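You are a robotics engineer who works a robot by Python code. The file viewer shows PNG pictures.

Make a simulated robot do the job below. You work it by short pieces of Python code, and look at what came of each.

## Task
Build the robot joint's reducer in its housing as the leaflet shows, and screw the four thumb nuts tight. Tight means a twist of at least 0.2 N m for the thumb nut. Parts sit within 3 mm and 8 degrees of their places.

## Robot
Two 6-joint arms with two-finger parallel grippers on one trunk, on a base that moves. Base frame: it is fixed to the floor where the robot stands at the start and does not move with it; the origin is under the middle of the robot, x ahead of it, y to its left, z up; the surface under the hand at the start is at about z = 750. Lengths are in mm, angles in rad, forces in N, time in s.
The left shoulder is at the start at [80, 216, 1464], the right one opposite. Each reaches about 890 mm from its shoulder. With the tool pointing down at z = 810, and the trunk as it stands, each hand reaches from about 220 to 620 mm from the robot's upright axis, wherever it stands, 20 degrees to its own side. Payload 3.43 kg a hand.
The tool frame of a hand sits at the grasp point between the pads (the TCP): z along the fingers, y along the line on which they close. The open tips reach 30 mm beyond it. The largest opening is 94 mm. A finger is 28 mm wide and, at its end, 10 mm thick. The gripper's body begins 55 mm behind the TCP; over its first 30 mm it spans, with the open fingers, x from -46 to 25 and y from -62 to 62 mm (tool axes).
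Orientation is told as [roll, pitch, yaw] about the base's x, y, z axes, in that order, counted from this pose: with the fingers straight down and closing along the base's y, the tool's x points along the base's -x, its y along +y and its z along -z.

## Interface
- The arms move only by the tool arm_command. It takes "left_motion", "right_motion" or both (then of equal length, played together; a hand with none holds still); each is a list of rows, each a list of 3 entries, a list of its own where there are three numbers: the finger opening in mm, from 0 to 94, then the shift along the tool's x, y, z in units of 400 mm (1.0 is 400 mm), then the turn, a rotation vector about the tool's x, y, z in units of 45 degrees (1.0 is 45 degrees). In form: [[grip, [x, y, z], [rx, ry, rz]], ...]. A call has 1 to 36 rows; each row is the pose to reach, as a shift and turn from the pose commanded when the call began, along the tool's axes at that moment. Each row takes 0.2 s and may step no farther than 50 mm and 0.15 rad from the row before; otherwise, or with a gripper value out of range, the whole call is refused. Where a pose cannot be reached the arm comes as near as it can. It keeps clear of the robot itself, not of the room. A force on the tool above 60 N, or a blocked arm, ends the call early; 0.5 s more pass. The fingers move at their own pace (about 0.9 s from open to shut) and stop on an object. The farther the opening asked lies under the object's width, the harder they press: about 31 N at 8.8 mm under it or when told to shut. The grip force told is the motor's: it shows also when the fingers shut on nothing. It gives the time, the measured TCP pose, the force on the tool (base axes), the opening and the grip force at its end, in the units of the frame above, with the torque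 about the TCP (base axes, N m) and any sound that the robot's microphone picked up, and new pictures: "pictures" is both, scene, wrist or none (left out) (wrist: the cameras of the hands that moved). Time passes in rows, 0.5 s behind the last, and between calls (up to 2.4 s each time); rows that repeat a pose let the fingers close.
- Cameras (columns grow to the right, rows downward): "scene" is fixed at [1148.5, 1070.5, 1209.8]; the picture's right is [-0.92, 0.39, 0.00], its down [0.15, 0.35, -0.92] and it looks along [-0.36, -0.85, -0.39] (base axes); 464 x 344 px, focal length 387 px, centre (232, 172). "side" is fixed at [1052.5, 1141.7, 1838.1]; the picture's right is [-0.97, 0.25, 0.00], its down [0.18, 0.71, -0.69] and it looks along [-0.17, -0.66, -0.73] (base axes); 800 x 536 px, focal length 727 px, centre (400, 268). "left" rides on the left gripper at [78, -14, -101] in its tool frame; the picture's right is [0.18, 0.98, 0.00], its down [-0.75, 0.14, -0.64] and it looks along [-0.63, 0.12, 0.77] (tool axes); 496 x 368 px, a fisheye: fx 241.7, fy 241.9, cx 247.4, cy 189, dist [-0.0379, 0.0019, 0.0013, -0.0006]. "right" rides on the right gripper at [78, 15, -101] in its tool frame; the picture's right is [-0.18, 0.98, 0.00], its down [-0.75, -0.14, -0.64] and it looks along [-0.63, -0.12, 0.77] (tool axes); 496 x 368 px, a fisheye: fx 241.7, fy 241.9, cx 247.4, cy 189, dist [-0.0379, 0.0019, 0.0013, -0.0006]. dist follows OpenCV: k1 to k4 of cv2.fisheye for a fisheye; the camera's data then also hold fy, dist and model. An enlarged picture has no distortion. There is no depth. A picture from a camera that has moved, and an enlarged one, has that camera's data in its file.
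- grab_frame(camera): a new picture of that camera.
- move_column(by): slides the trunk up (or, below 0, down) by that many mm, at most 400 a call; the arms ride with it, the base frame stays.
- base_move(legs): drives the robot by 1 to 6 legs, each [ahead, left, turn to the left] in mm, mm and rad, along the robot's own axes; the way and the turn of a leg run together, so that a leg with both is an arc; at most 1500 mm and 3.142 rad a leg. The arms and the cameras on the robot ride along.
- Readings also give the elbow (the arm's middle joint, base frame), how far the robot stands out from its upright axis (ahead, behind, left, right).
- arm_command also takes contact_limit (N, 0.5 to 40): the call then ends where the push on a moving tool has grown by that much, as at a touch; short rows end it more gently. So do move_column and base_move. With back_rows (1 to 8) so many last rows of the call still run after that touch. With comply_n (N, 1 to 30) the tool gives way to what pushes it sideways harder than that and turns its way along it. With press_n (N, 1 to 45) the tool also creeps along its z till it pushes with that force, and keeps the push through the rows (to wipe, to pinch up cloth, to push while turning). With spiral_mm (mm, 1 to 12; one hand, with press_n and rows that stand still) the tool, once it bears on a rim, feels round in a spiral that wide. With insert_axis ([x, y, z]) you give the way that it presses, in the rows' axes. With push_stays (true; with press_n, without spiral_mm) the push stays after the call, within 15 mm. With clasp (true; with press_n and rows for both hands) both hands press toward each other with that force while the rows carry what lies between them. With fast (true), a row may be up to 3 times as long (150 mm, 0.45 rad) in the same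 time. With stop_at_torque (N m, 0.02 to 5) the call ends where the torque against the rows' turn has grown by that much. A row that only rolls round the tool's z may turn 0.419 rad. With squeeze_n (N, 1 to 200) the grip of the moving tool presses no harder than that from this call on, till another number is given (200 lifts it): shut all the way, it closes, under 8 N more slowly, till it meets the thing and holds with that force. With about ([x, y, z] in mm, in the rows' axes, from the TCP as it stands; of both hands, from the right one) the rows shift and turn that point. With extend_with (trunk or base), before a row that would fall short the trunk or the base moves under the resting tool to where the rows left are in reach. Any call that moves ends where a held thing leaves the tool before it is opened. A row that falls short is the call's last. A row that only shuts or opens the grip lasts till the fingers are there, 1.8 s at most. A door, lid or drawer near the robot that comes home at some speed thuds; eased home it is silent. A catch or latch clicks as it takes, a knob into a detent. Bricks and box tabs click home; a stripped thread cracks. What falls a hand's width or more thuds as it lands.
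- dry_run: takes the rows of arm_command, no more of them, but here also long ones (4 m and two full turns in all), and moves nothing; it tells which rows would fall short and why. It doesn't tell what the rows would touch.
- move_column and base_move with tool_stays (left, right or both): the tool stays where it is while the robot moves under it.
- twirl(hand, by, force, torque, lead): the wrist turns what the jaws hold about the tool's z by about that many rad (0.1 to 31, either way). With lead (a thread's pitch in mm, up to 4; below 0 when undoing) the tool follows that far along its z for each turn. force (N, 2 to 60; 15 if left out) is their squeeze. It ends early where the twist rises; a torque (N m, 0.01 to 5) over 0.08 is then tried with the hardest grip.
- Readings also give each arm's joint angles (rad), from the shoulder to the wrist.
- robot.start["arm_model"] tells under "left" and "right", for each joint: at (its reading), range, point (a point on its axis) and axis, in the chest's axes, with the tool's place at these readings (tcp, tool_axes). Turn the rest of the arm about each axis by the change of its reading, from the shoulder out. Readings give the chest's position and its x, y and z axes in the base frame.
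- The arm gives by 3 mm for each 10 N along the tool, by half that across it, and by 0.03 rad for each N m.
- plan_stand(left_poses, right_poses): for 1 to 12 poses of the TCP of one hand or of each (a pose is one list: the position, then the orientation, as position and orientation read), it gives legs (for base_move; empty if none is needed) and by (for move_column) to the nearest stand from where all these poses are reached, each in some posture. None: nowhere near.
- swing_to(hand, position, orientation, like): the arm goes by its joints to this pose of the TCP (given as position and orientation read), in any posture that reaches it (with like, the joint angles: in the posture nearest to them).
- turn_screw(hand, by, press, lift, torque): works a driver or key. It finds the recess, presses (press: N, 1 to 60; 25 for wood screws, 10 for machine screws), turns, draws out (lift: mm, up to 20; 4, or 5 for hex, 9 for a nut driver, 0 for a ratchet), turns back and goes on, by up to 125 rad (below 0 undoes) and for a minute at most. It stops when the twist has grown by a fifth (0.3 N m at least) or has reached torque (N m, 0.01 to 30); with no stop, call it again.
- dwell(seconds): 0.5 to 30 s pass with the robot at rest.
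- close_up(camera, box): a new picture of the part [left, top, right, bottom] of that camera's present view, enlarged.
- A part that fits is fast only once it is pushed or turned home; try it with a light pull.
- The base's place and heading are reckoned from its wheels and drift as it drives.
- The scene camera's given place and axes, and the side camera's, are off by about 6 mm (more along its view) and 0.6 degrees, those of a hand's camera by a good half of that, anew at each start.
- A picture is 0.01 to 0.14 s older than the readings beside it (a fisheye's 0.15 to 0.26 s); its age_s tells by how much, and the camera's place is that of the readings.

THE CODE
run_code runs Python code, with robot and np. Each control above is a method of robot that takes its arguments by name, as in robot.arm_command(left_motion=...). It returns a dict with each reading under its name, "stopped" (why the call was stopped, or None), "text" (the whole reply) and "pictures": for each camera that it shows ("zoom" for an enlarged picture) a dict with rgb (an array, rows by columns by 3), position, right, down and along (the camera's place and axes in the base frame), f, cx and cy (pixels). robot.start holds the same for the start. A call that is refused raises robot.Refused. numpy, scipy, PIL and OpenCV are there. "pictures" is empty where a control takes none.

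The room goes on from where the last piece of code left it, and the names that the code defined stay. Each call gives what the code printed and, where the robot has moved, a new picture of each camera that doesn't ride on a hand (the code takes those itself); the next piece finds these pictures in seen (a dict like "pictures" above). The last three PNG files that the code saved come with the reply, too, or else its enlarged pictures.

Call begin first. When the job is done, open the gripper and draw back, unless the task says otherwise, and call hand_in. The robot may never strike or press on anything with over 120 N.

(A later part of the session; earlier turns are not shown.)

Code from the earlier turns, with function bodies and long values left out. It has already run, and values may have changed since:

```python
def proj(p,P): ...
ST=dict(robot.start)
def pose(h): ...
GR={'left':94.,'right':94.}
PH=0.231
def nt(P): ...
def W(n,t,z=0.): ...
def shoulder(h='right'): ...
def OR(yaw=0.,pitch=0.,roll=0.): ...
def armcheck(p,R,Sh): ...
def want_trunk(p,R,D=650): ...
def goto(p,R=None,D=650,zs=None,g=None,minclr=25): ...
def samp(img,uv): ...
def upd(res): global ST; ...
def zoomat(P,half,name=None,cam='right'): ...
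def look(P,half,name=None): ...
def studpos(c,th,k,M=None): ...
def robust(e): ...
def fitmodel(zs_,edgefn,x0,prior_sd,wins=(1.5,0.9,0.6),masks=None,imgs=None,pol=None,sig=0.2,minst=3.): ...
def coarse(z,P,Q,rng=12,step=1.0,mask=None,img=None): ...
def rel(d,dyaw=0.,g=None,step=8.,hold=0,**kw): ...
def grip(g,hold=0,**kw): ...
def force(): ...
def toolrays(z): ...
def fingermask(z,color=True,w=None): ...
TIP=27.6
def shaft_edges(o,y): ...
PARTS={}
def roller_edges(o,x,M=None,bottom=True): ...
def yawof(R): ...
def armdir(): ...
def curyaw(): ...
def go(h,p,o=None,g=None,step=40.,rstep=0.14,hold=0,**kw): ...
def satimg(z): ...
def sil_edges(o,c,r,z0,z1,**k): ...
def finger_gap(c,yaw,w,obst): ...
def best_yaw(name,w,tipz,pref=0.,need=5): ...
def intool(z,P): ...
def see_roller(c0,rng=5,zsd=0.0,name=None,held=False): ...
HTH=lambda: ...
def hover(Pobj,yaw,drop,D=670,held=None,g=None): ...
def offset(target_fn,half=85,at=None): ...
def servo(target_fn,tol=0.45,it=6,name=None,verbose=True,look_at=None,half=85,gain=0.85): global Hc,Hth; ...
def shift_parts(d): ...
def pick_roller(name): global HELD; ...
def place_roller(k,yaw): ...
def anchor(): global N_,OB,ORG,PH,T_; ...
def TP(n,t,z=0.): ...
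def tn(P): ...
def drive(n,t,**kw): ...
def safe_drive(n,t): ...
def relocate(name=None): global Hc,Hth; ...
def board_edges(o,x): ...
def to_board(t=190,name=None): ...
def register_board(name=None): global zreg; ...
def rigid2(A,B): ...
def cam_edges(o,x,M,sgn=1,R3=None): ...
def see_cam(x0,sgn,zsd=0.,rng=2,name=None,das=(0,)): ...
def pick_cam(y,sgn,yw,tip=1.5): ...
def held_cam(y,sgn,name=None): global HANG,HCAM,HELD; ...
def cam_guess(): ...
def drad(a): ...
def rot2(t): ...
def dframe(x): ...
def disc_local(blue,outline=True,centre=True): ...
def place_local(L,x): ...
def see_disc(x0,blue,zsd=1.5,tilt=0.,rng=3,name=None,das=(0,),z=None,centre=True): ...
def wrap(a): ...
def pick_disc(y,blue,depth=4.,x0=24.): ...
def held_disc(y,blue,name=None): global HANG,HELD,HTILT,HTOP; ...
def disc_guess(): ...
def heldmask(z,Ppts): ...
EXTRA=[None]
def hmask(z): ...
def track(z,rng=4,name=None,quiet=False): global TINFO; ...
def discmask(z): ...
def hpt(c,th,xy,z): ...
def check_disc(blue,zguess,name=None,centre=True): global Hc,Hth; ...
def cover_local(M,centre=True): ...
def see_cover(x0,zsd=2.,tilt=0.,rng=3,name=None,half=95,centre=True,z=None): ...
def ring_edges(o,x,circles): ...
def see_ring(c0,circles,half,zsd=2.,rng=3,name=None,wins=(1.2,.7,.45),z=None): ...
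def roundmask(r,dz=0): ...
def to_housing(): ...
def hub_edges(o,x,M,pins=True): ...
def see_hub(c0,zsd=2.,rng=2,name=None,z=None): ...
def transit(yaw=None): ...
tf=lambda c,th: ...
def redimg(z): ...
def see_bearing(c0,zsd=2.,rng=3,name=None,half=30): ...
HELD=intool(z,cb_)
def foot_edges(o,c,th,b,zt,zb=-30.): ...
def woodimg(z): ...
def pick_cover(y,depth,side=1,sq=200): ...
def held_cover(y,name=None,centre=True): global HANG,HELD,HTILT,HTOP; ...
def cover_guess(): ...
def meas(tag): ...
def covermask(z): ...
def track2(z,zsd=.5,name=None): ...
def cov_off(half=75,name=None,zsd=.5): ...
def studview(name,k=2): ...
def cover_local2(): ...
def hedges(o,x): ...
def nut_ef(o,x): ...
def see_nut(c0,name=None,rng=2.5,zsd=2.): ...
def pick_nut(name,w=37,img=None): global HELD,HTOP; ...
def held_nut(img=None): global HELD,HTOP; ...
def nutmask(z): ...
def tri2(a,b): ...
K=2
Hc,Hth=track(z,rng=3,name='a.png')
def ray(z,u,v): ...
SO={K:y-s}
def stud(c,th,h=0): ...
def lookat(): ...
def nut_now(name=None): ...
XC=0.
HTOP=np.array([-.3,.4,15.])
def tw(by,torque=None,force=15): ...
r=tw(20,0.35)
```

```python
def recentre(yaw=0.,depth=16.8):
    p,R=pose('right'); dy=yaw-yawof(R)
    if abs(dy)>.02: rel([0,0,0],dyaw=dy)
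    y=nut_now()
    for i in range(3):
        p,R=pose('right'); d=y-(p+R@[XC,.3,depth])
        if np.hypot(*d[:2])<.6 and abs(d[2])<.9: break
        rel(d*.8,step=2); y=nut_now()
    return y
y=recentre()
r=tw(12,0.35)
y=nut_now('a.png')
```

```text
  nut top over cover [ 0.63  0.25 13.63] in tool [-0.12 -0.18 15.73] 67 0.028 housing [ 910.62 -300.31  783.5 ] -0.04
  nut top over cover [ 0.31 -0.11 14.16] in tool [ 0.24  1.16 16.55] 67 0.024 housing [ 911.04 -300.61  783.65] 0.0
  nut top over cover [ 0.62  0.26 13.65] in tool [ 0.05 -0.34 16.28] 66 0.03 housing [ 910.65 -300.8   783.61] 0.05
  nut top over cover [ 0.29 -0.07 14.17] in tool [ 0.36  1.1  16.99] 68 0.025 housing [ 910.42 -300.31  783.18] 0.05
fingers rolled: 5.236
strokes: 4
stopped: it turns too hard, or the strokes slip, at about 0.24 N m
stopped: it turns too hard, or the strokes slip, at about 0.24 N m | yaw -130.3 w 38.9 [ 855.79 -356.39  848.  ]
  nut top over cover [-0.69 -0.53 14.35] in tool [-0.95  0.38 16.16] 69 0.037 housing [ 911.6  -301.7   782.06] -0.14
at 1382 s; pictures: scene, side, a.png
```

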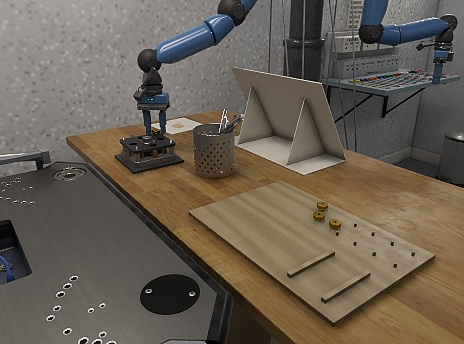

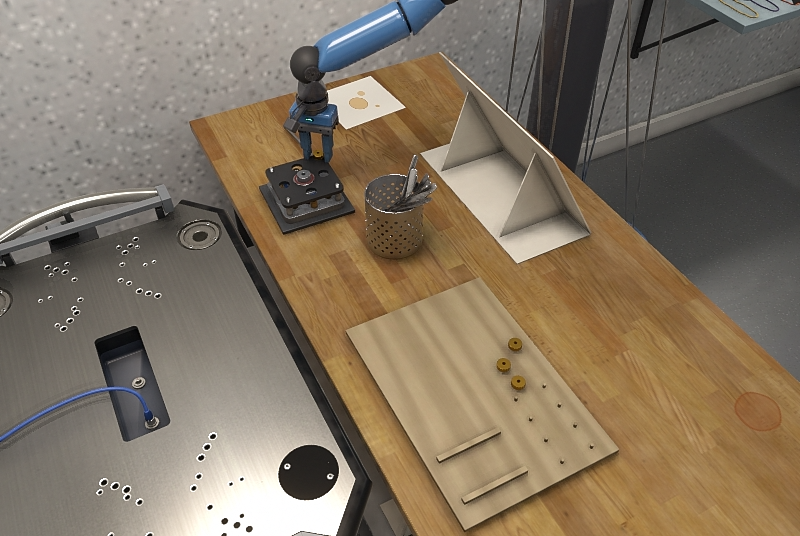

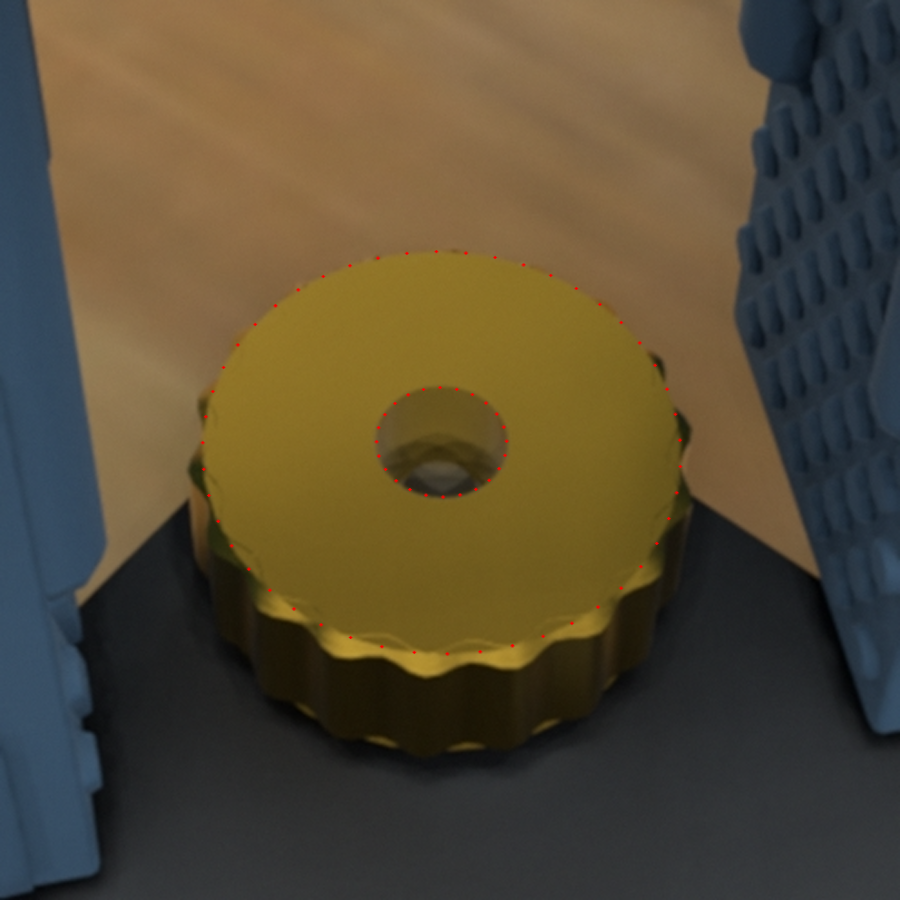

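```python
y=recentre(0.,16.)
def tq(n=5):
    T=[];F=[]
    for i in range(n):
        upd(robot.dwell(seconds=0.5)); T.append(ST['right_wrist_torque']); F.append(ST['right_contact_force'])
    return np.mean(T,0),np.mean(F,0)
def knurl(z,y):
    # phase of the 18 flutes from the outline just below the top
    a=np.linspace(0,2*np.pi,720,endpoint=False); d=z['position']-y; a0=np.arctan2(d[1],d[0]); a=a0+np.linspace(-.7,.7,200)
    P=np.c_[y[0]+12.7*np.cos(a),y[1]+12.7*np.sin(a),np.full(len(a),y[2]-.3)]
    v=samp(np.asarray(z['rgb']).astype(float).mean(2),proj(z,P)); v-=v.mean(); return np.degrees(np.angle((v*np.exp(1j*18*a)).sum()))/18
z,y,info=see_nut(y,name='a.png'); print('knurl',knurl(z,y))
print('free',tq())
grip(0,hold=1,squeeze_n=200); print(ST['right_width'],ST['right_grasp_force'],tq())
for i in range(8):
    r=rel([0,0,0],dyaw=-0.03); T,F=tq(3); print(round(np.degrees(yawof(pose('right')[1])),1),T.round(3),F.round(1))
z,y,info=see_nut(y,name='b.png'); print('knurl',knurl(z,y))
```

```text
nut top over cover [ 0.5   0.19 13.9 ] in tool [-0.3   0.11 15.53] 67 0.032 housing [ 910.8  -300.86  782.9 ] 0.03
  nut top over cover [ 0.55  0.19 13.78] in tool [-0.21  0.12 16.14] 66 0.031 housing [ 910.33 -300.74  783.16] 0.01
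  nut top over cover [ 0.34  0.08 14.14] in tool [ 0.73  0.7  15.93] 69 0.03 housing [ 910.57 -300.26  782.68] 0.06
  nut top over cover [ 0.48  0.19 13.89] in tool [-0.09 -0.02 16.53] 65 0.034 housing [ 910.9  -300.85  783.15] 0.04
knurl -3.36784433757503
free (array([ 0.  , -0.01,  0.  ]), array([-0.22, -0.1 , -0.22]))
24.2 30.8 (array([-0.03, -0.01,  0.  ]), array([ 0.  , -2.88, -0.16]))
-1.5 [-0.03  0.05  0.08] [-0.1 -3.3  0.5]
-3.4 [0.01 0.01 0.09] [ 0.3 -3.3 -0.8]
-5.0 [-0.02  0.01  0.06] [ 2.1 -3.8  0.1]
-7.0 [0.   0.02 0.08] [ 0.8 -2.9  0.2]
-8.4 [ 0.   -0.    0.08] [ 1.9 -4.3 -0.1]
-10.4 [-0.01 -0.03  0.09] [ 1.8 -3.7  0.2]
-11.8 [-0.02  0.01  0.09] [ 1.9 -3.9 -0.1]
-13.5 [-0.02  0.    0.13] [ 2.2 -3.5 -0.1]
knurl -6.80237496057881
at 1414 s; pictures: scene, side, a.png, b.png
```

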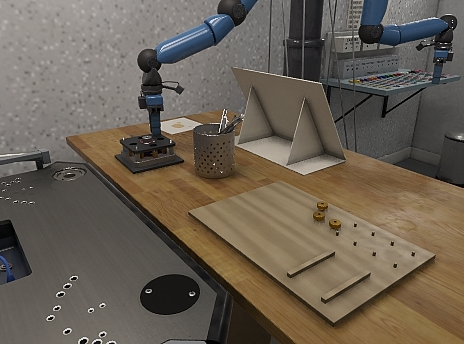

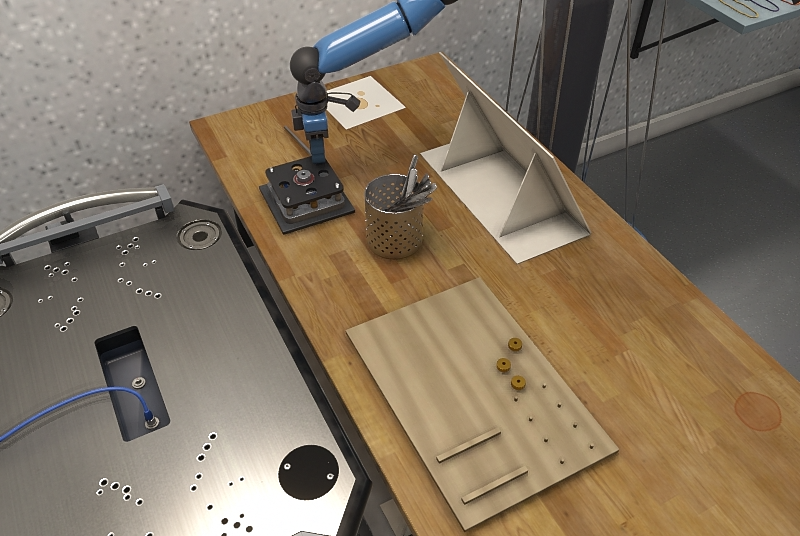

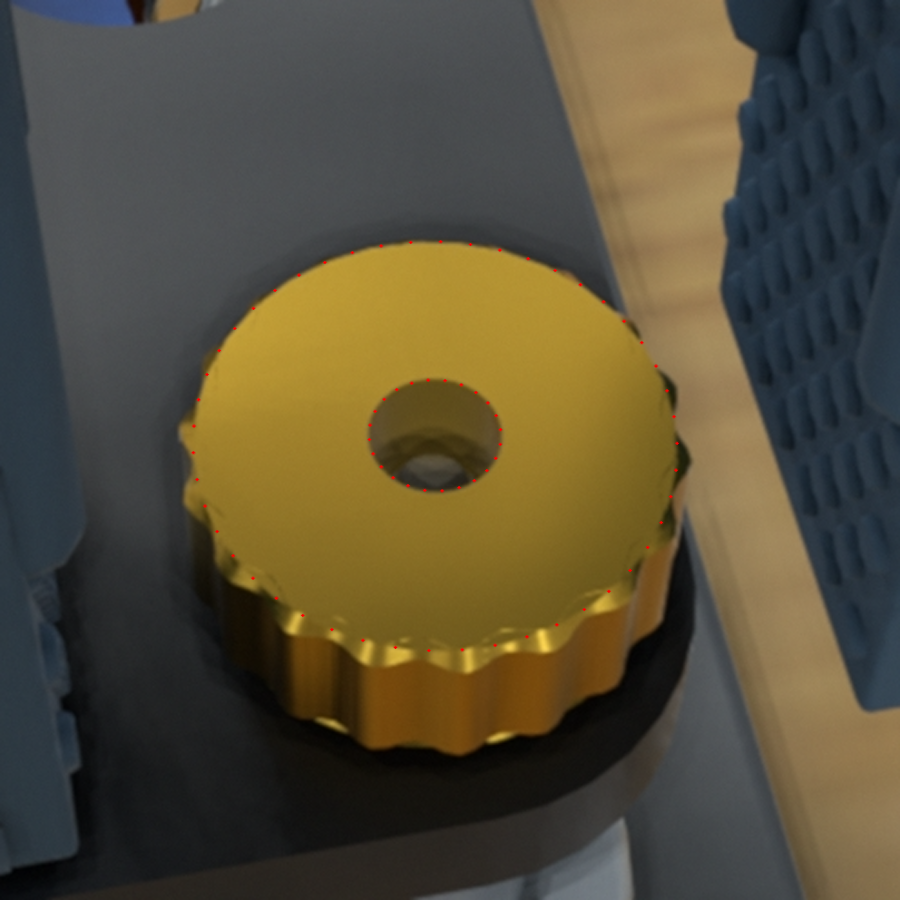

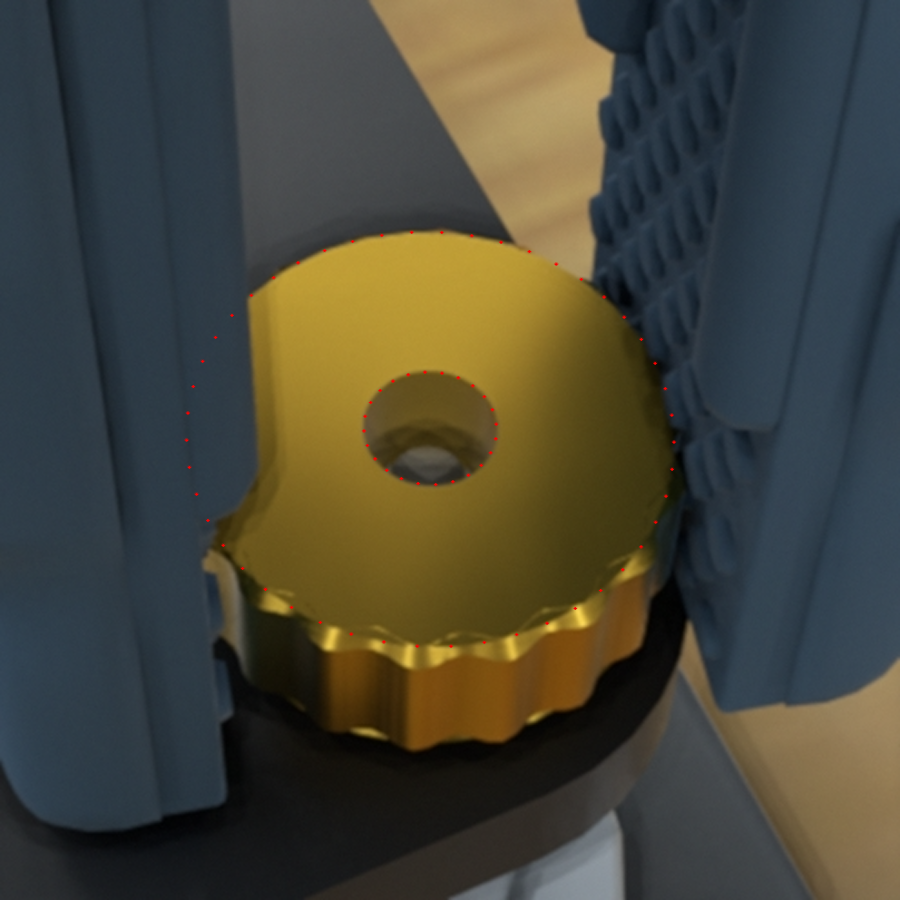

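```python
def roll(ang,step=.1,**kw):
    n=int(np.ceil(abs(ang)/step)); rows=[[float(GR['right']),[0,0,0],[0,0,ang*(i+1)/n/(np.pi/4)]] for i in range(n)]
    y0=yawof(pose('right')[1]); r=upd(robot.arm_command(right_motion=rows,**kw)); 
    print('  rolled',round(np.degrees(wrap(y0-yawof(pose('right')[1]))),1),'T',ST['right_wrist_torque'],'F',ST['right_contact_force'],'w',ST['right_width'],r['stopped']); return r
def phase(name=None):
    p,R=pose('right'); z,y,info=see_nut(p+R@[0,.3,16.2],name=name); k=knurl(z,y); print('  knurl',round(k,1),'in tool',intool(z,y).round(2)); return k
grip(38,hold=1); roll(-.235); phase()
for T in (.2,.25,.3):
    grip(0,hold=1); roll(.8,.1,stop_at_torque=T); grip(38,hold=1); rel([0,0,0],dyaw=-yawof(pose('right')[1])); phase('a.png')
```

```text
rolled -13.0 T [-0.01, 0.0, -0.02] F [0.5, 0.0, -1.0] w 37.9 None
  knurl -6.6 in tool [ 1.62 -0.73 16.34]
  rolled 12.2 T [0.05, -0.03, -0.15] F [-0.5, -1.7, 0.2] w 24.1 stopped in row 3 (right hand): the torque grew by the amount asked; the commanded pose is now the measured one
  knurl -6.2 in tool [ 1.54  0.72 16.25]
  rolled 14.3 T [0.03, 0.0, -0.1] F [-0.8, -1.1, 0.7] w 24.0 stopped in row 3 (right hand): the torque grew by the amount asked; the commanded pose is now the measured one
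  knurl -7.9 in tool [ 1.57  0.57 16.61]
  rolled 29.7 T [0.0, 0.02, -0.14] F [-0.8, -1.4, 1.4] w 23.8 stopped in row 6 (right hand): the torque grew by the amount asked; the commanded pose is now the measured one
  knurl -1.8 in tool [ 1.22  0.71 16.17]
at 1434 s; pictures: scene, side, a.png
```

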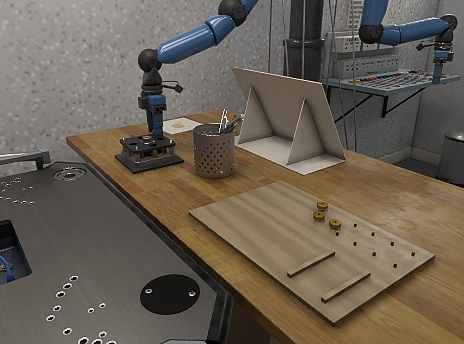

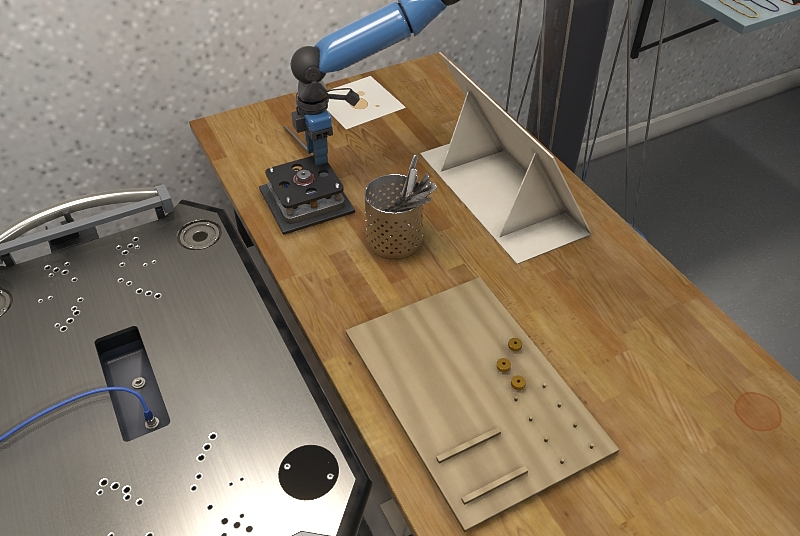

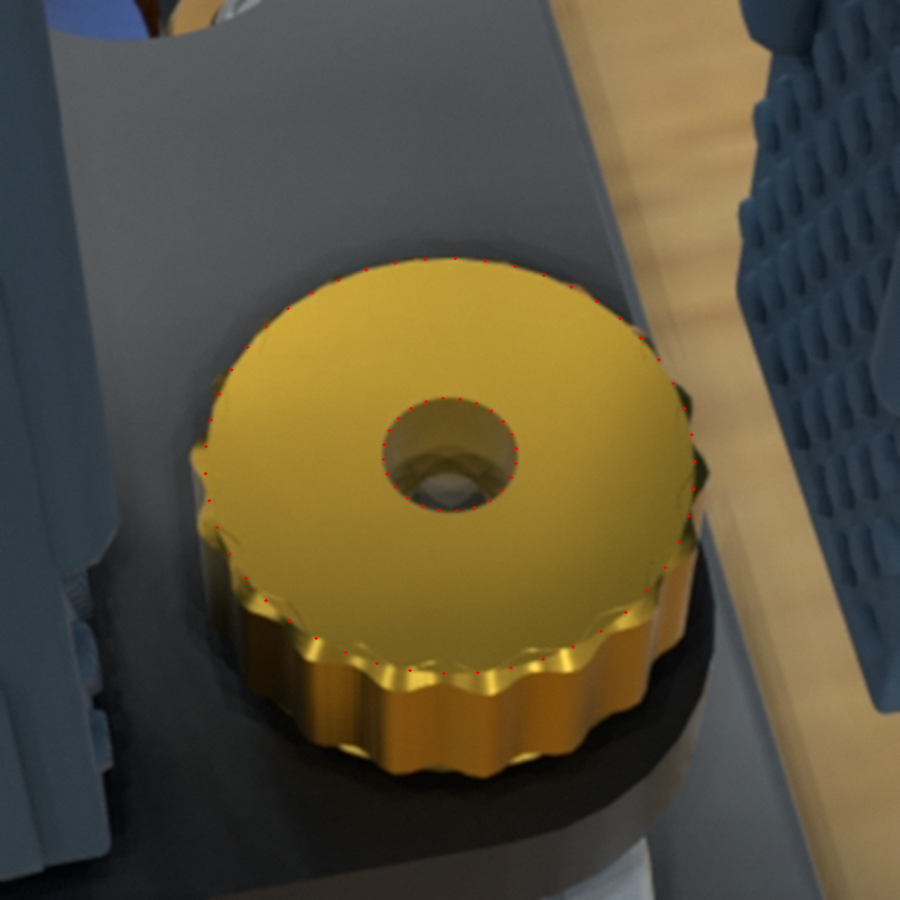

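```python
for T in (.33,.25):
    grip(0,hold=1); r=roll(.8,.1,stop_at_torque=T); grip(38,hold=1); rel([0,0,0],dyaw=-yawof(pose('right')[1])); phase('a.png')
y=nut_now()
rel([0,0,25],step=5)
zoomat(stud(Hc,Hth)+W(-30,-70,20),50,'b.png',cam='scene')
```

```text
rolled 9.8 T [0.03, 0.0, -0.13] F [-0.7, 0.2, -1.9] w 24.0 stopped in row 3 (right hand): the torque grew by the amount asked; the commanded pose is now the measured one
  knurl 7.2 in tool [ 0.73  1.14 17.08]
  rolled 9.2 T [0.05, 0.0, -0.16] F [0.9, -0.1, 0.9] w 24.0 stopped in row 3 (right hand): the torque grew by the amount asked; the commanded pose is now the measured one
  knurl 6.2 in tool [ 1.54  0.53 16.49]
  nut top over cover [ 0.48  0.07 13.81] in tool [ 1.49  0.5  16.59] 69 0.037 housing [ 910.51 -301.62  783.18] -0.05
at 1445 s; pictures: scene, side, a.png, b.png
```

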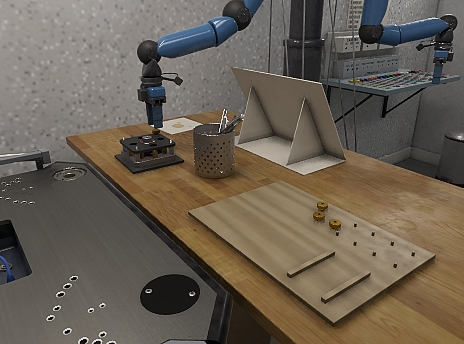

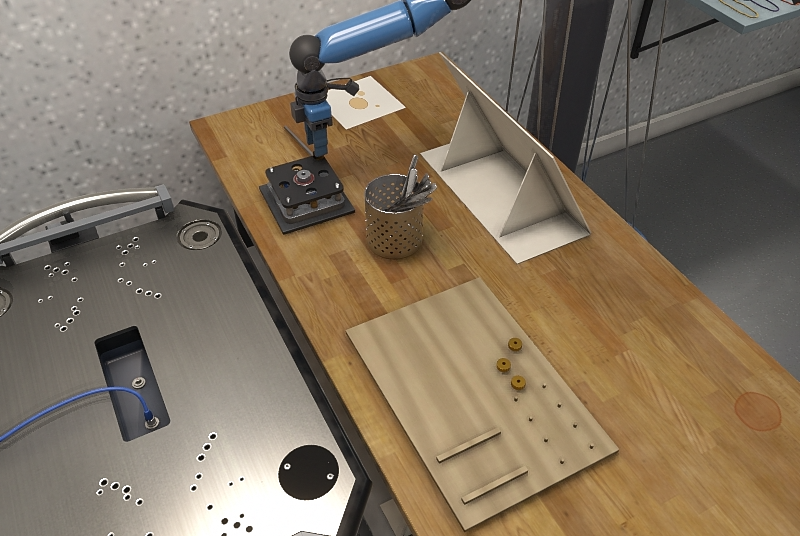

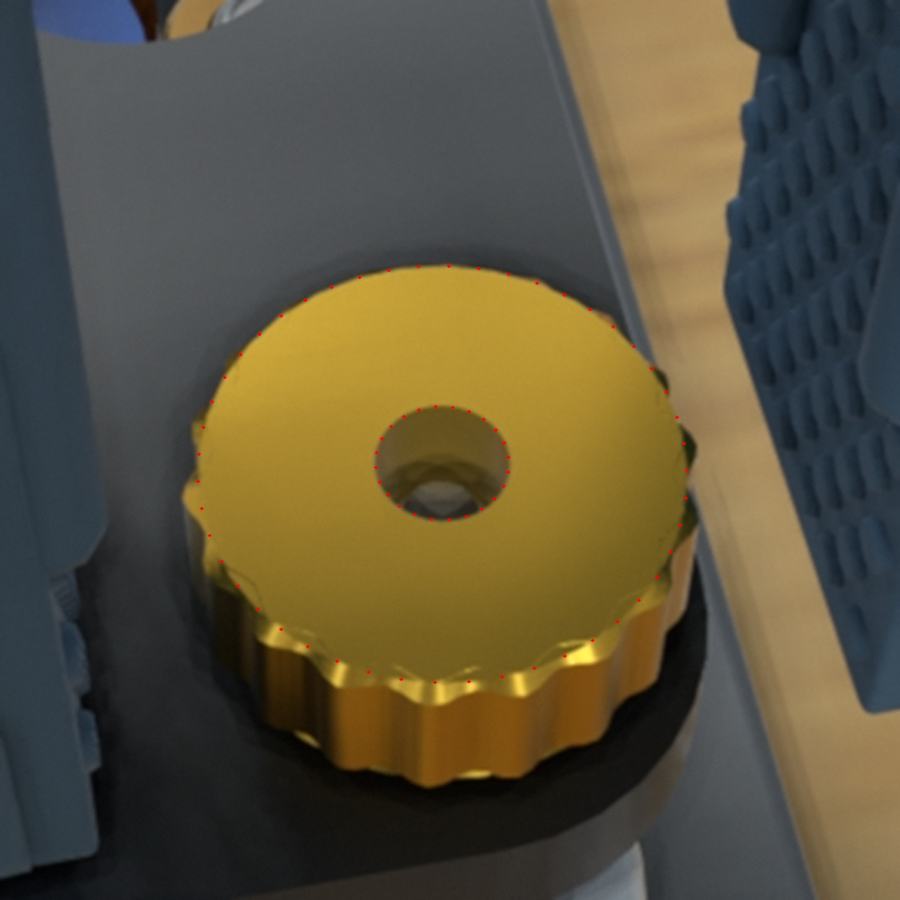

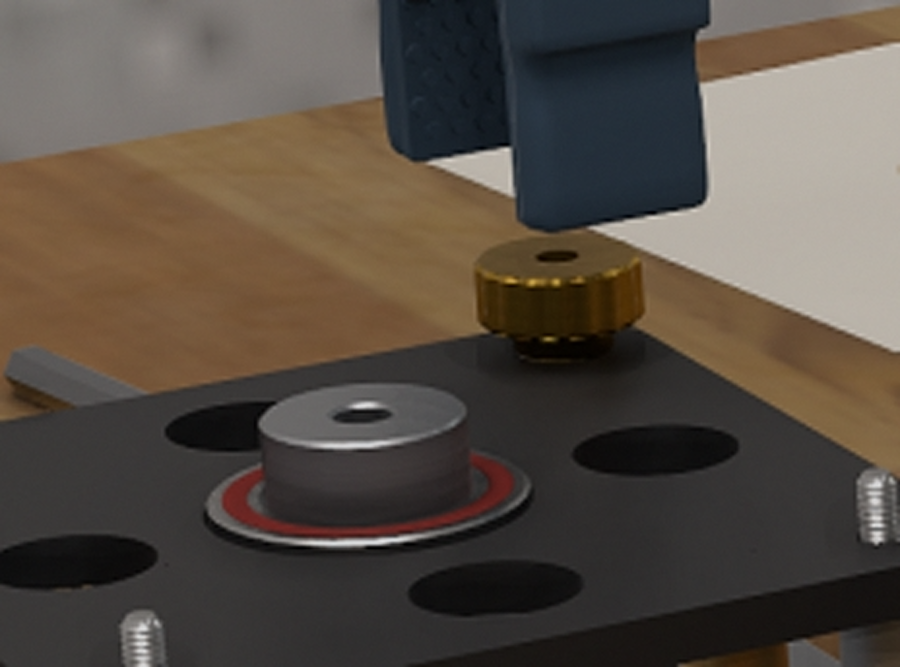

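```python
rel([0,0,-25],step=4,contact_limit=5); y=recentre(0.,16.)
k=phase()
for ang,stp in ((.25,.125),(.25,.125),(.25,.125),(.25,.25)):
    grip(0,hold=1); roll(ang,stp); T=[]
    for i in range(3): upd(robot.dwell(seconds=.5)); T.append(ST['right_wrist_torque'][2])
    print('   decay',T); grip(38,hold=1); rel([0,0,0],dyaw=-yawof(pose('right')[1])); phase()
```

```text
nut top over cover [ 0.28 -0.08 14.2 ] in tool [ 1.02  1.01 17.08] 70 0.033 housing [ 910.94 -300.56  782.53] 0.05
  nut top over cover [ 0.34 -0.08 14.03] in tool [-0.31  1.28 15.68] 68 0.034 housing [ 910.49 -300.54  783.14] 0.06
  nut top over cover [ 0.31  0.02 14.13] in tool [ 0.43  0.38 15.41] 68 0.036 housing [ 910.71 -300.76  782.45] 0.06
  nut top over cover [ 0.47  0.08 13.84] in tool [-0.89  1.3  15.66] 69 0.033 housing [ 910.5  -300.86  783.02] 0.0
  knurl 6.2 in tool [-0.84  1.32 15.56]
  rolled 13.8 T [0.03, -0.01, 0.27] F [-1.3, 0.9, 0.4] w 24.1 None
   decay [0.14, 0.1, 0.13]
  knurl 4.9 in tool [-0.23  1.08 15.71]
  rolled 13.8 T [0.02, 0.03, 0.29] F [-1.6, 3.8, 1.7] w 24.0 None
   decay [0.19, 0.14, 0.1]
  knurl 4.1 in tool [-0.77  2.3  15.54]
  rolled 13.5 T [0.05, 0.01, 0.3] F [-3.3, 4.9, 1.3] w 24.0 None
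   decay [0.16, 0.11, 0.07]
  knurl 3.5 in tool [-1.3   1.79 16.01]
  rolled 13.6 T [0.08, 0.04, 0.28] F [-1.1, 3.2, 0.9] w 24.3 None
   decay [0.15, 0.13, 0.09]
  knurl 2.8 in tool [-1.16  2.1  15.52]
at 1476 s; pictures: scene, side, 1754_zoom.png, 1763_zoom.png, 1772_zoom.png
```

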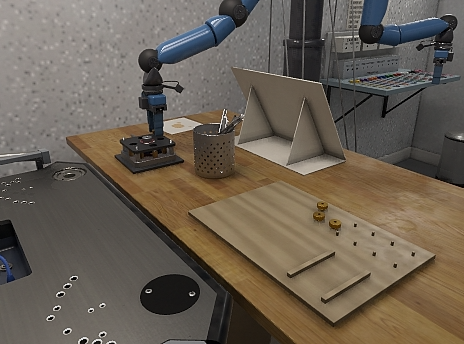

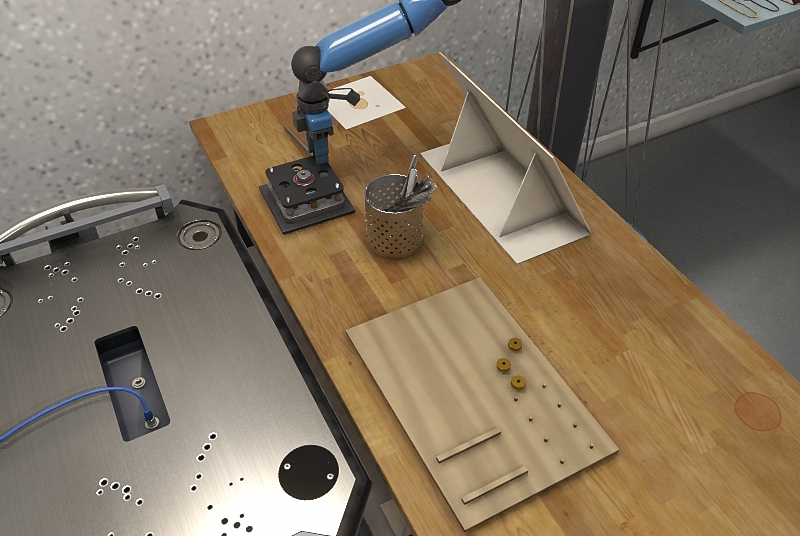

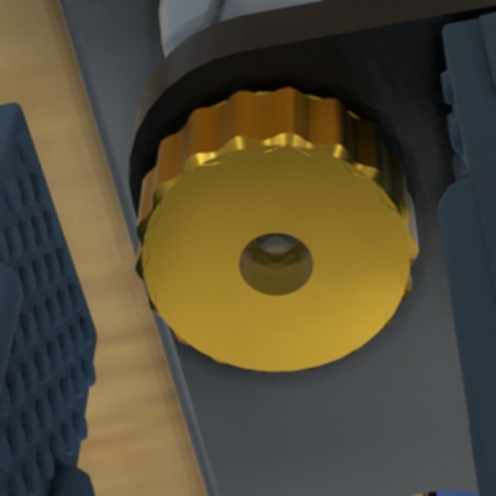

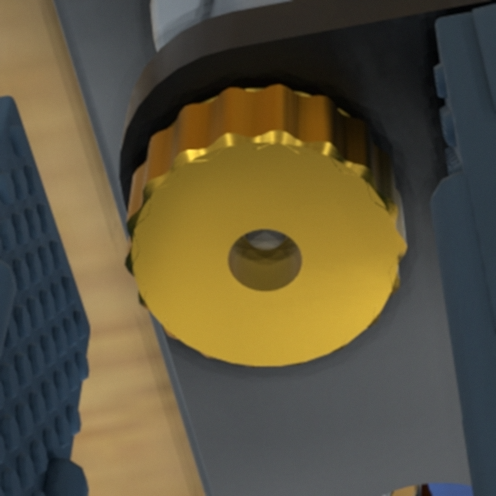

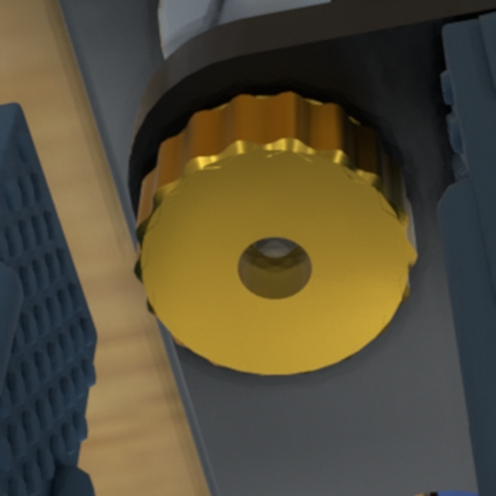

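```python
rel([0,0,40],step=8)
NH=14.; GD=11.2; XC=0.
EXTRA[0]=None
to_board(190)
def pick_nut(name,w=37,img=None):
    P=PARTS[name][0].copy(); P[2]=777.5
    yw,gap=best_yaw(name,w,766,need=6); print('yaw',round(yw,2),'gap',round(gap,1)); R=OR(yw); assert gap>3
    tgt=np.array([XC,0.4,TIP-GD])
    goto(P+[0,0,36]-R@[tgt[0],tgt[1],0],R,zs=want_trunk(P+[0,0,17],R,655),g=w)
    z,y,info=see_nut(P,rng=4); print('  nut',tn(y),info['inl']); assert info['inl']>55
    for dz,tol in((8,.6),(0,.45)):
        for i in range(4):
            d=y-(z['tp']+z['tR']@(tgt+[0,0,dz]))
            if i and abs(intool(z,y)[0]-XC)<tol and abs(intool(z,y)[1]-.4)<1.0 and abs(d[2])<0.9: break
            r=rel(d*(1 if i==0 else .7),step=2,contact_limit=5); assert r['stopped'] is None
            z,y,info=see_nut(y,rng=1.5); print('  nut in tool',intool(z,y).round(2),info['inl'])
    r=grip(0,hold=1,squeeze_n=200); print('width',ST['right_width'],ST['right_grasp_force'],force())
    rel([0,0,10],step=2); rel([0,0,34],step=8)
    held_nut(img); del PARTS[name]
pick_nut('n2',img='a.png')
```

```text
base [120.38 194.25] 1.467
board shift [3.21 4.64] 0.0016 75 0.102
yaw 0.0 gap 99
  nut [712.42 278.86 778.85] 65
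  nut in tool [ 0.62  2.12 27.32] 71
  nut in tool [ 0.55  0.67 23.82] 70
  nut in tool [-0.39  0.08 16.97] 70
width 24.4 30.7 [ 0.1 -0.7  1.4]
  held top [-0.93  0.47 16.81] 46 46 0.038 width 24.4
at 1498 s; pictures: scene, side, a.png
```

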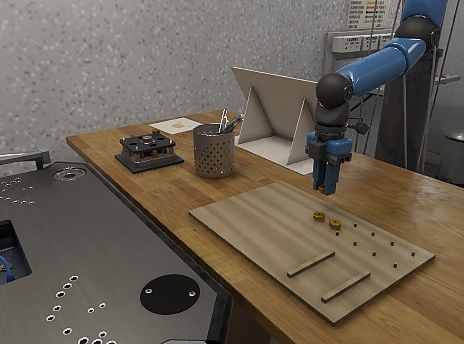

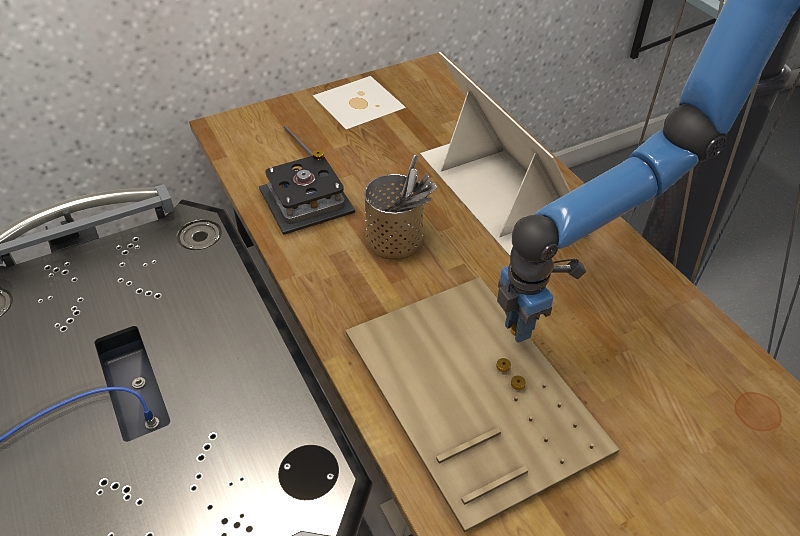

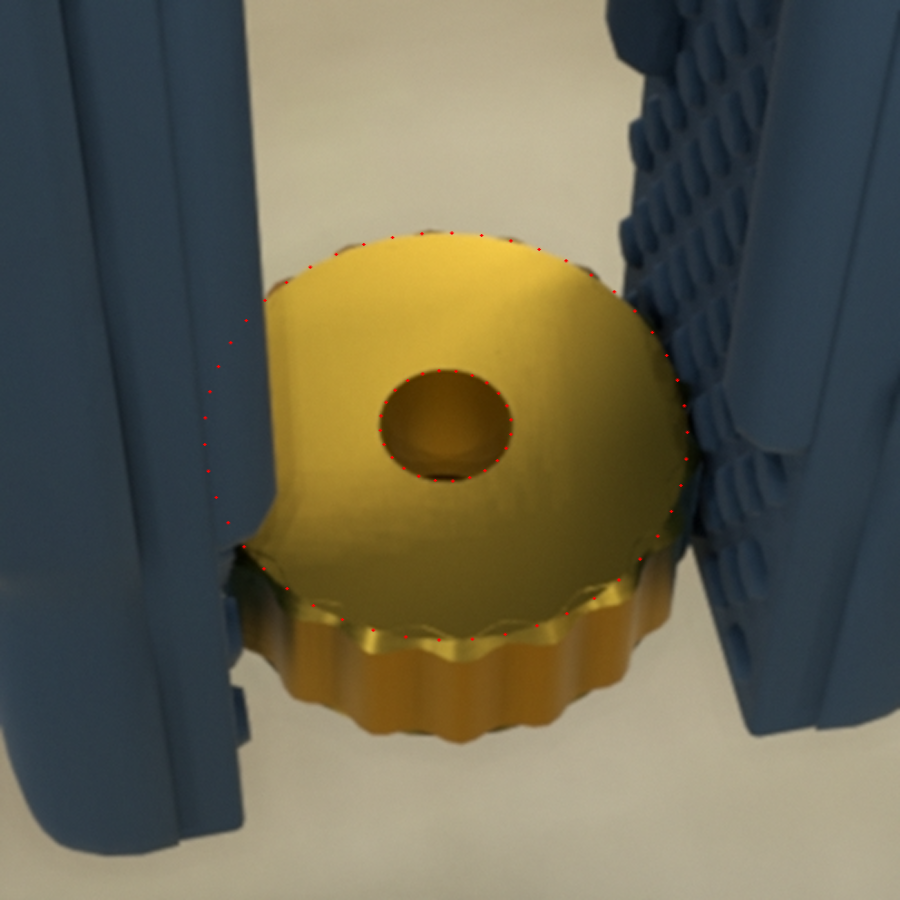

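```python
def approach(k,D=665):
    global K,Hc,Hth
    K=k; to_housing(); EXTRA[0]=nutmask; relocate(); print(TINFO['n'],TINFO['inl'])
    p=studpos(Hc,Hth,K)+[0,0,45+30]
    print('arm at the end',armcheck(p-OR(0)@HELD-[0,0,42],OR(0),np.r_[shoulder()[:2],want_trunk(p-OR(0)@HELD-[0,0,40],OR(0),D)]))
    hover(p,0.,40,D=D)
    z=look(Hc+[0,0,35],95); Hc,Hth=track(z,rng=3,name='a.png'); held_nut()
    s=studpos(Hc,Hth,K)+[0,0,45]
    z,y,info=see_ring(s,[(2.,0,32)],12,zsd=.01,rng=1.2,name='b.png',wins=(.6,.45,.3)); print('stud offset',nt(y-s),info); SO[K]=y-s
approach(0)
```

```text
base [ 123.72 -330.24] 1.452
housing moved [ 4.    9.36 -0.28] base now [ 120.4  -332.01] 1.441
161 141
arm at the end {'D': np.float64(665.6952428310301), 'clr': np.float64(56.25141809655142), 'el': np.float64(-6.264671100090442)}
housing [ 912.28 -303.47  781.66] -0.06 {'n': 201, 'med': 0.093, 'inl': 153, 'sd': array([0.02, 0.03, 0.05, 0.  ])}
  held top [-0.9   0.48 16.71] 44 43 0.026 width 24.4
stud offset [1.19 0.55 0.  ] {'n': 32, 'med': 0.006, 'inl': 32, 'sd': array([0.02, 0.02, 0.01])}
at 1509 s; pictures: scene, side, a.png, b.png
```

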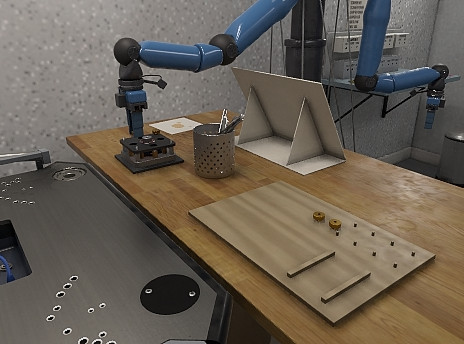

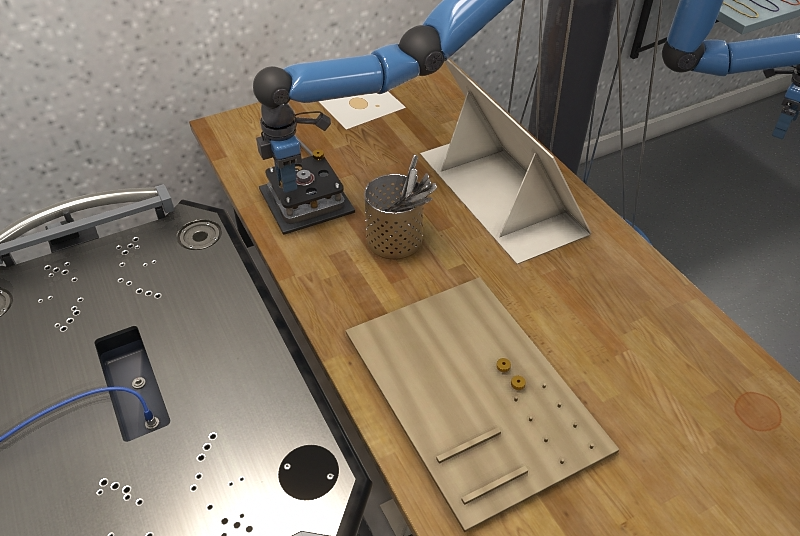

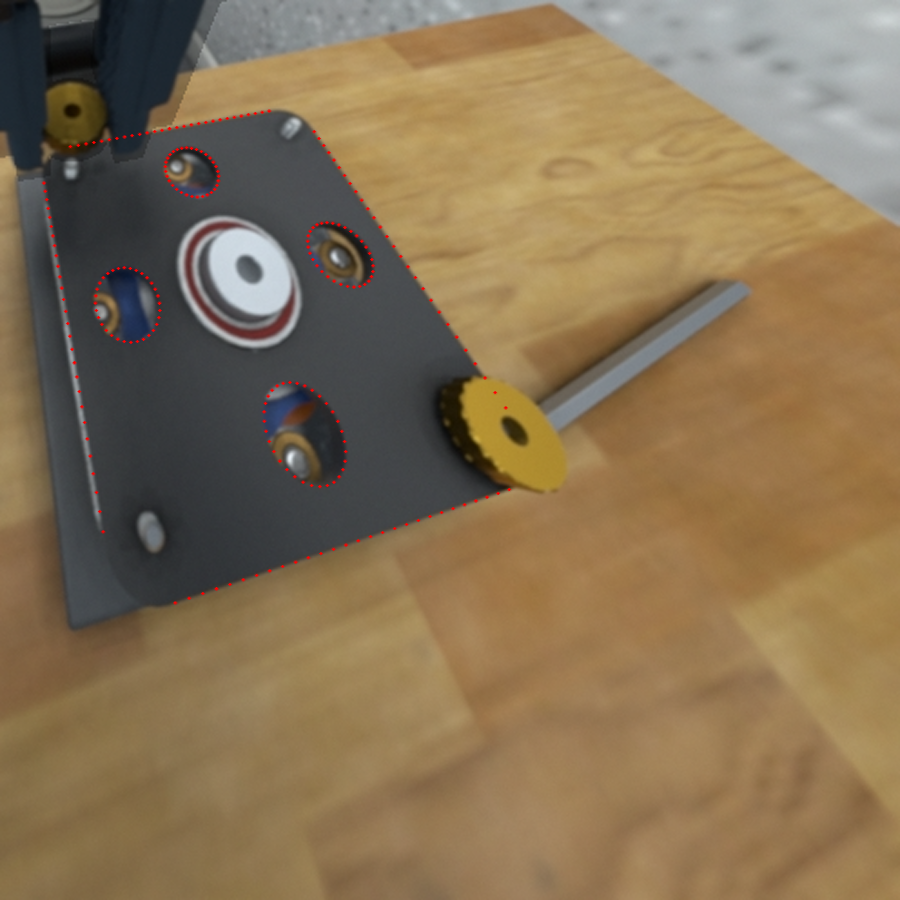

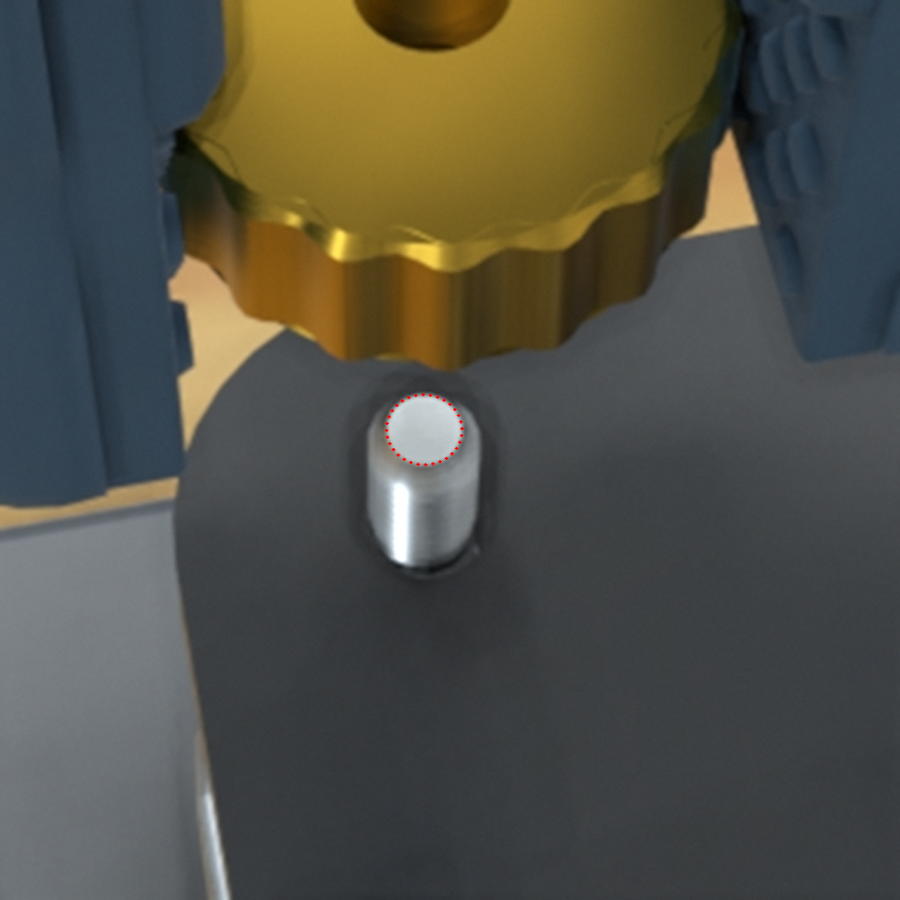

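```python
HALF=55
def lookat(): return Hc*.35+studpos(Hc,Hth,K)*.65+[0,0,35]
def stud_ref():
    global Hc,Hth
    z=look(lookat(),HALF); Hc,Hth=track(z,rng=0,quiet=True); print(TINFO)
    s=studpos(Hc,Hth,K)+[0,0,45]
    z,y,info=see_ring(s,[(2.,0,32)],12,zsd=.01,rng=1.6,wins=(.6,.45,.3)); print('stud offset',nt(y-s),info['inl']); SO[K]=y-s; assert info['inl']>22
def seat():
    rel(stud(Hc,Hth,4)-(pose('right')[0]+pose('right')[1]@HELD),step=5)
    z,d=servo(lambda c,th:stud(c,th,3),tol=.4,look_at=lookat(),half=HALF,name='a.png',gain=.7); print(TINFO)
    r=rel([0,0,-6.5],step=.5,contact_limit=3.5); f=force(); o=offset(stud,HALF,lookat()); print(nt(f).round(1),o)
    for i in range(7):
        if f[2]>1.8: break
        r=rel(np.r_[np.clip(f[:2]*.1,-.4,.4),-.9],step=.45,contact_limit=5); f=force(); o=offset(stud,HALF,lookat()); print(nt(f).round(1),o)
    return f,o
stud_ref(); f,o=seat()
```

```text
{'n': 92, 'med': 0.052, 'inl': 84, 'sd': array([0.05, 0.03, 0.11, 0.  ])}
stud offset [ 0.56  0.27 -0.  ] 32
  servo [[0.32, 0.03, -0.9]]
{'n': 86, 'med': 0.04, 'inl': 77, 'sd': array([0.05, 0.03, 0.09, 0.  ])}
[0.6 0.1 0.1] [0.41 0.03 2.15]
[ 0.3 -0.  -0.7] [ 0.23 -0.04  3.07]
[ 0.6 -0.7 -0.4] [ 0.14 -0.06  4.13]
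[ 3.  -1.6  0.2] [ 0.11 -0.12  4.75]
[-0.9  0.1  0.4] [-0.13  0.08  5.34]
[-0.9 -0.3  3. ] [-0.18  0.11  5.37]
at 1523 s; pictures: scene, side, a.png
```

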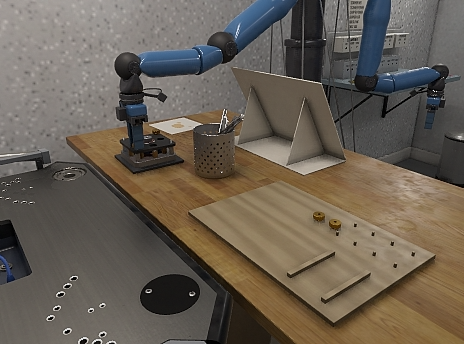

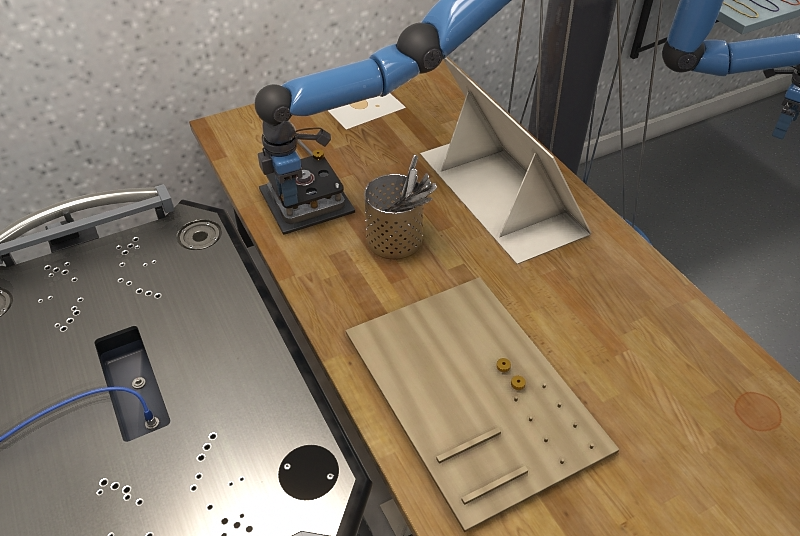

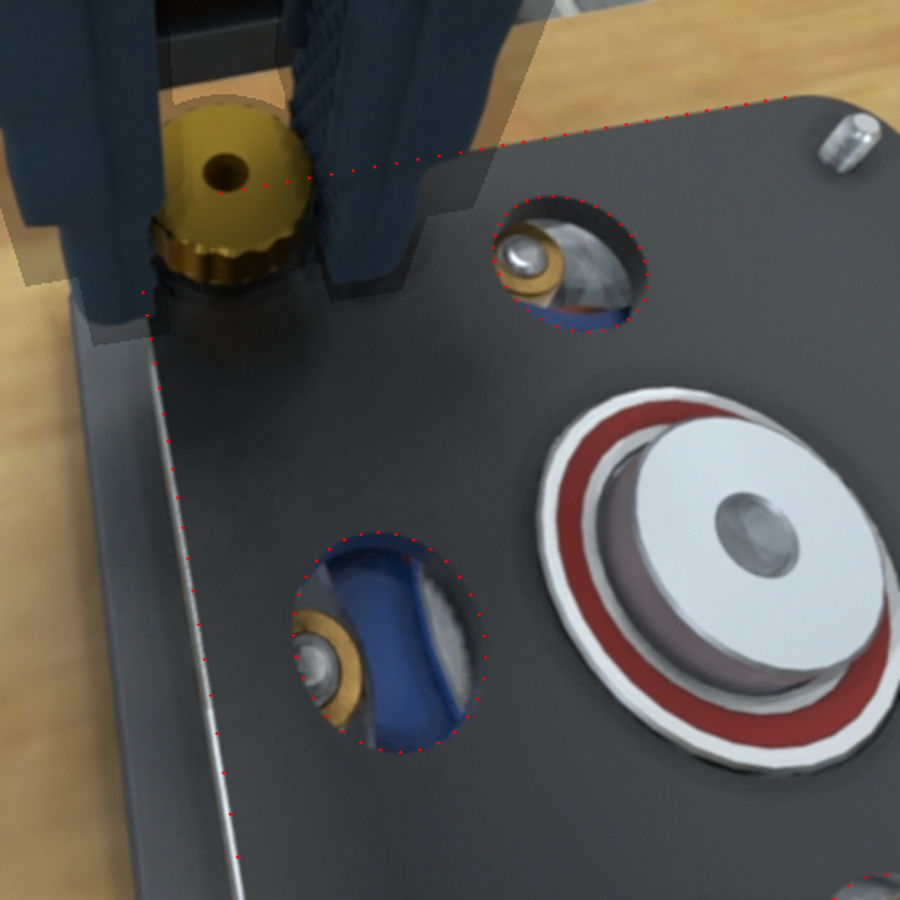

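```python
def nut_now(name=None):
    global Hc,Hth
    z=look(lookat(),HALF+10); c,th=track(z,rng=0,quiet=True)
    p,R=pose('right'); z,y,info=see_nut(p+R@[0,.4,16.4],name=name,rng=2.5,zsd=3)
    print('  nut top over cover',nt(y-stud(c,th)+[0,0,10]).round(2),'in tool',intool(z,y).round(2),info['inl'],info['med'],'housing',tn(c),round(np.degrees(wrap(th-PH)),2)); return y
def recentre(yaw=0.,depth=16.4,it=2):
    p,R=pose('right'); dy=yaw-yawof(R)
    if abs(dy)>.02: rel([0,0,0],dyaw=dy)
    y=nut_now()
    for i in range(it):
        p,R=pose('right'); d=y-(p+R@[XC,.4,depth])
        if np.hypot(*d[:2])<.8 and abs(d[2])<.9: break
        rel(d*.65,step=2); y=nut_now()
    return y
nut_now()
r=tw(17,0.3); y=recentre()
```

```text
nut top over cover [ 0.24 -0.   18.6 ] in tool [-1.03  0.45 16.99] 44 0.041 housing [ 912.66 -302.4   782.46] -0.05
fingers rolled: 17.0
strokes: 7
stopped: None | yaw -75.1 w 38.9 [ 969.12 -245.36  848.8 ]
  nut top over cover [ 0.4  -0.03 15.74] in tool [ 0.41  0.23 16.9 ] 66 0.03 housing [ 912.82 -302.15  781.9 ] -0.08
  nut top over cover [ 0.38  0.03 15.73] in tool [-0.17  1.31 15.17] 66 0.025 housing [ 912.27 -302.42  782.38] -0.04
at 1585 s; pictures: scene, side, 1840_zoom.png, 1843_zoom.png, 1844_zoom.png
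```

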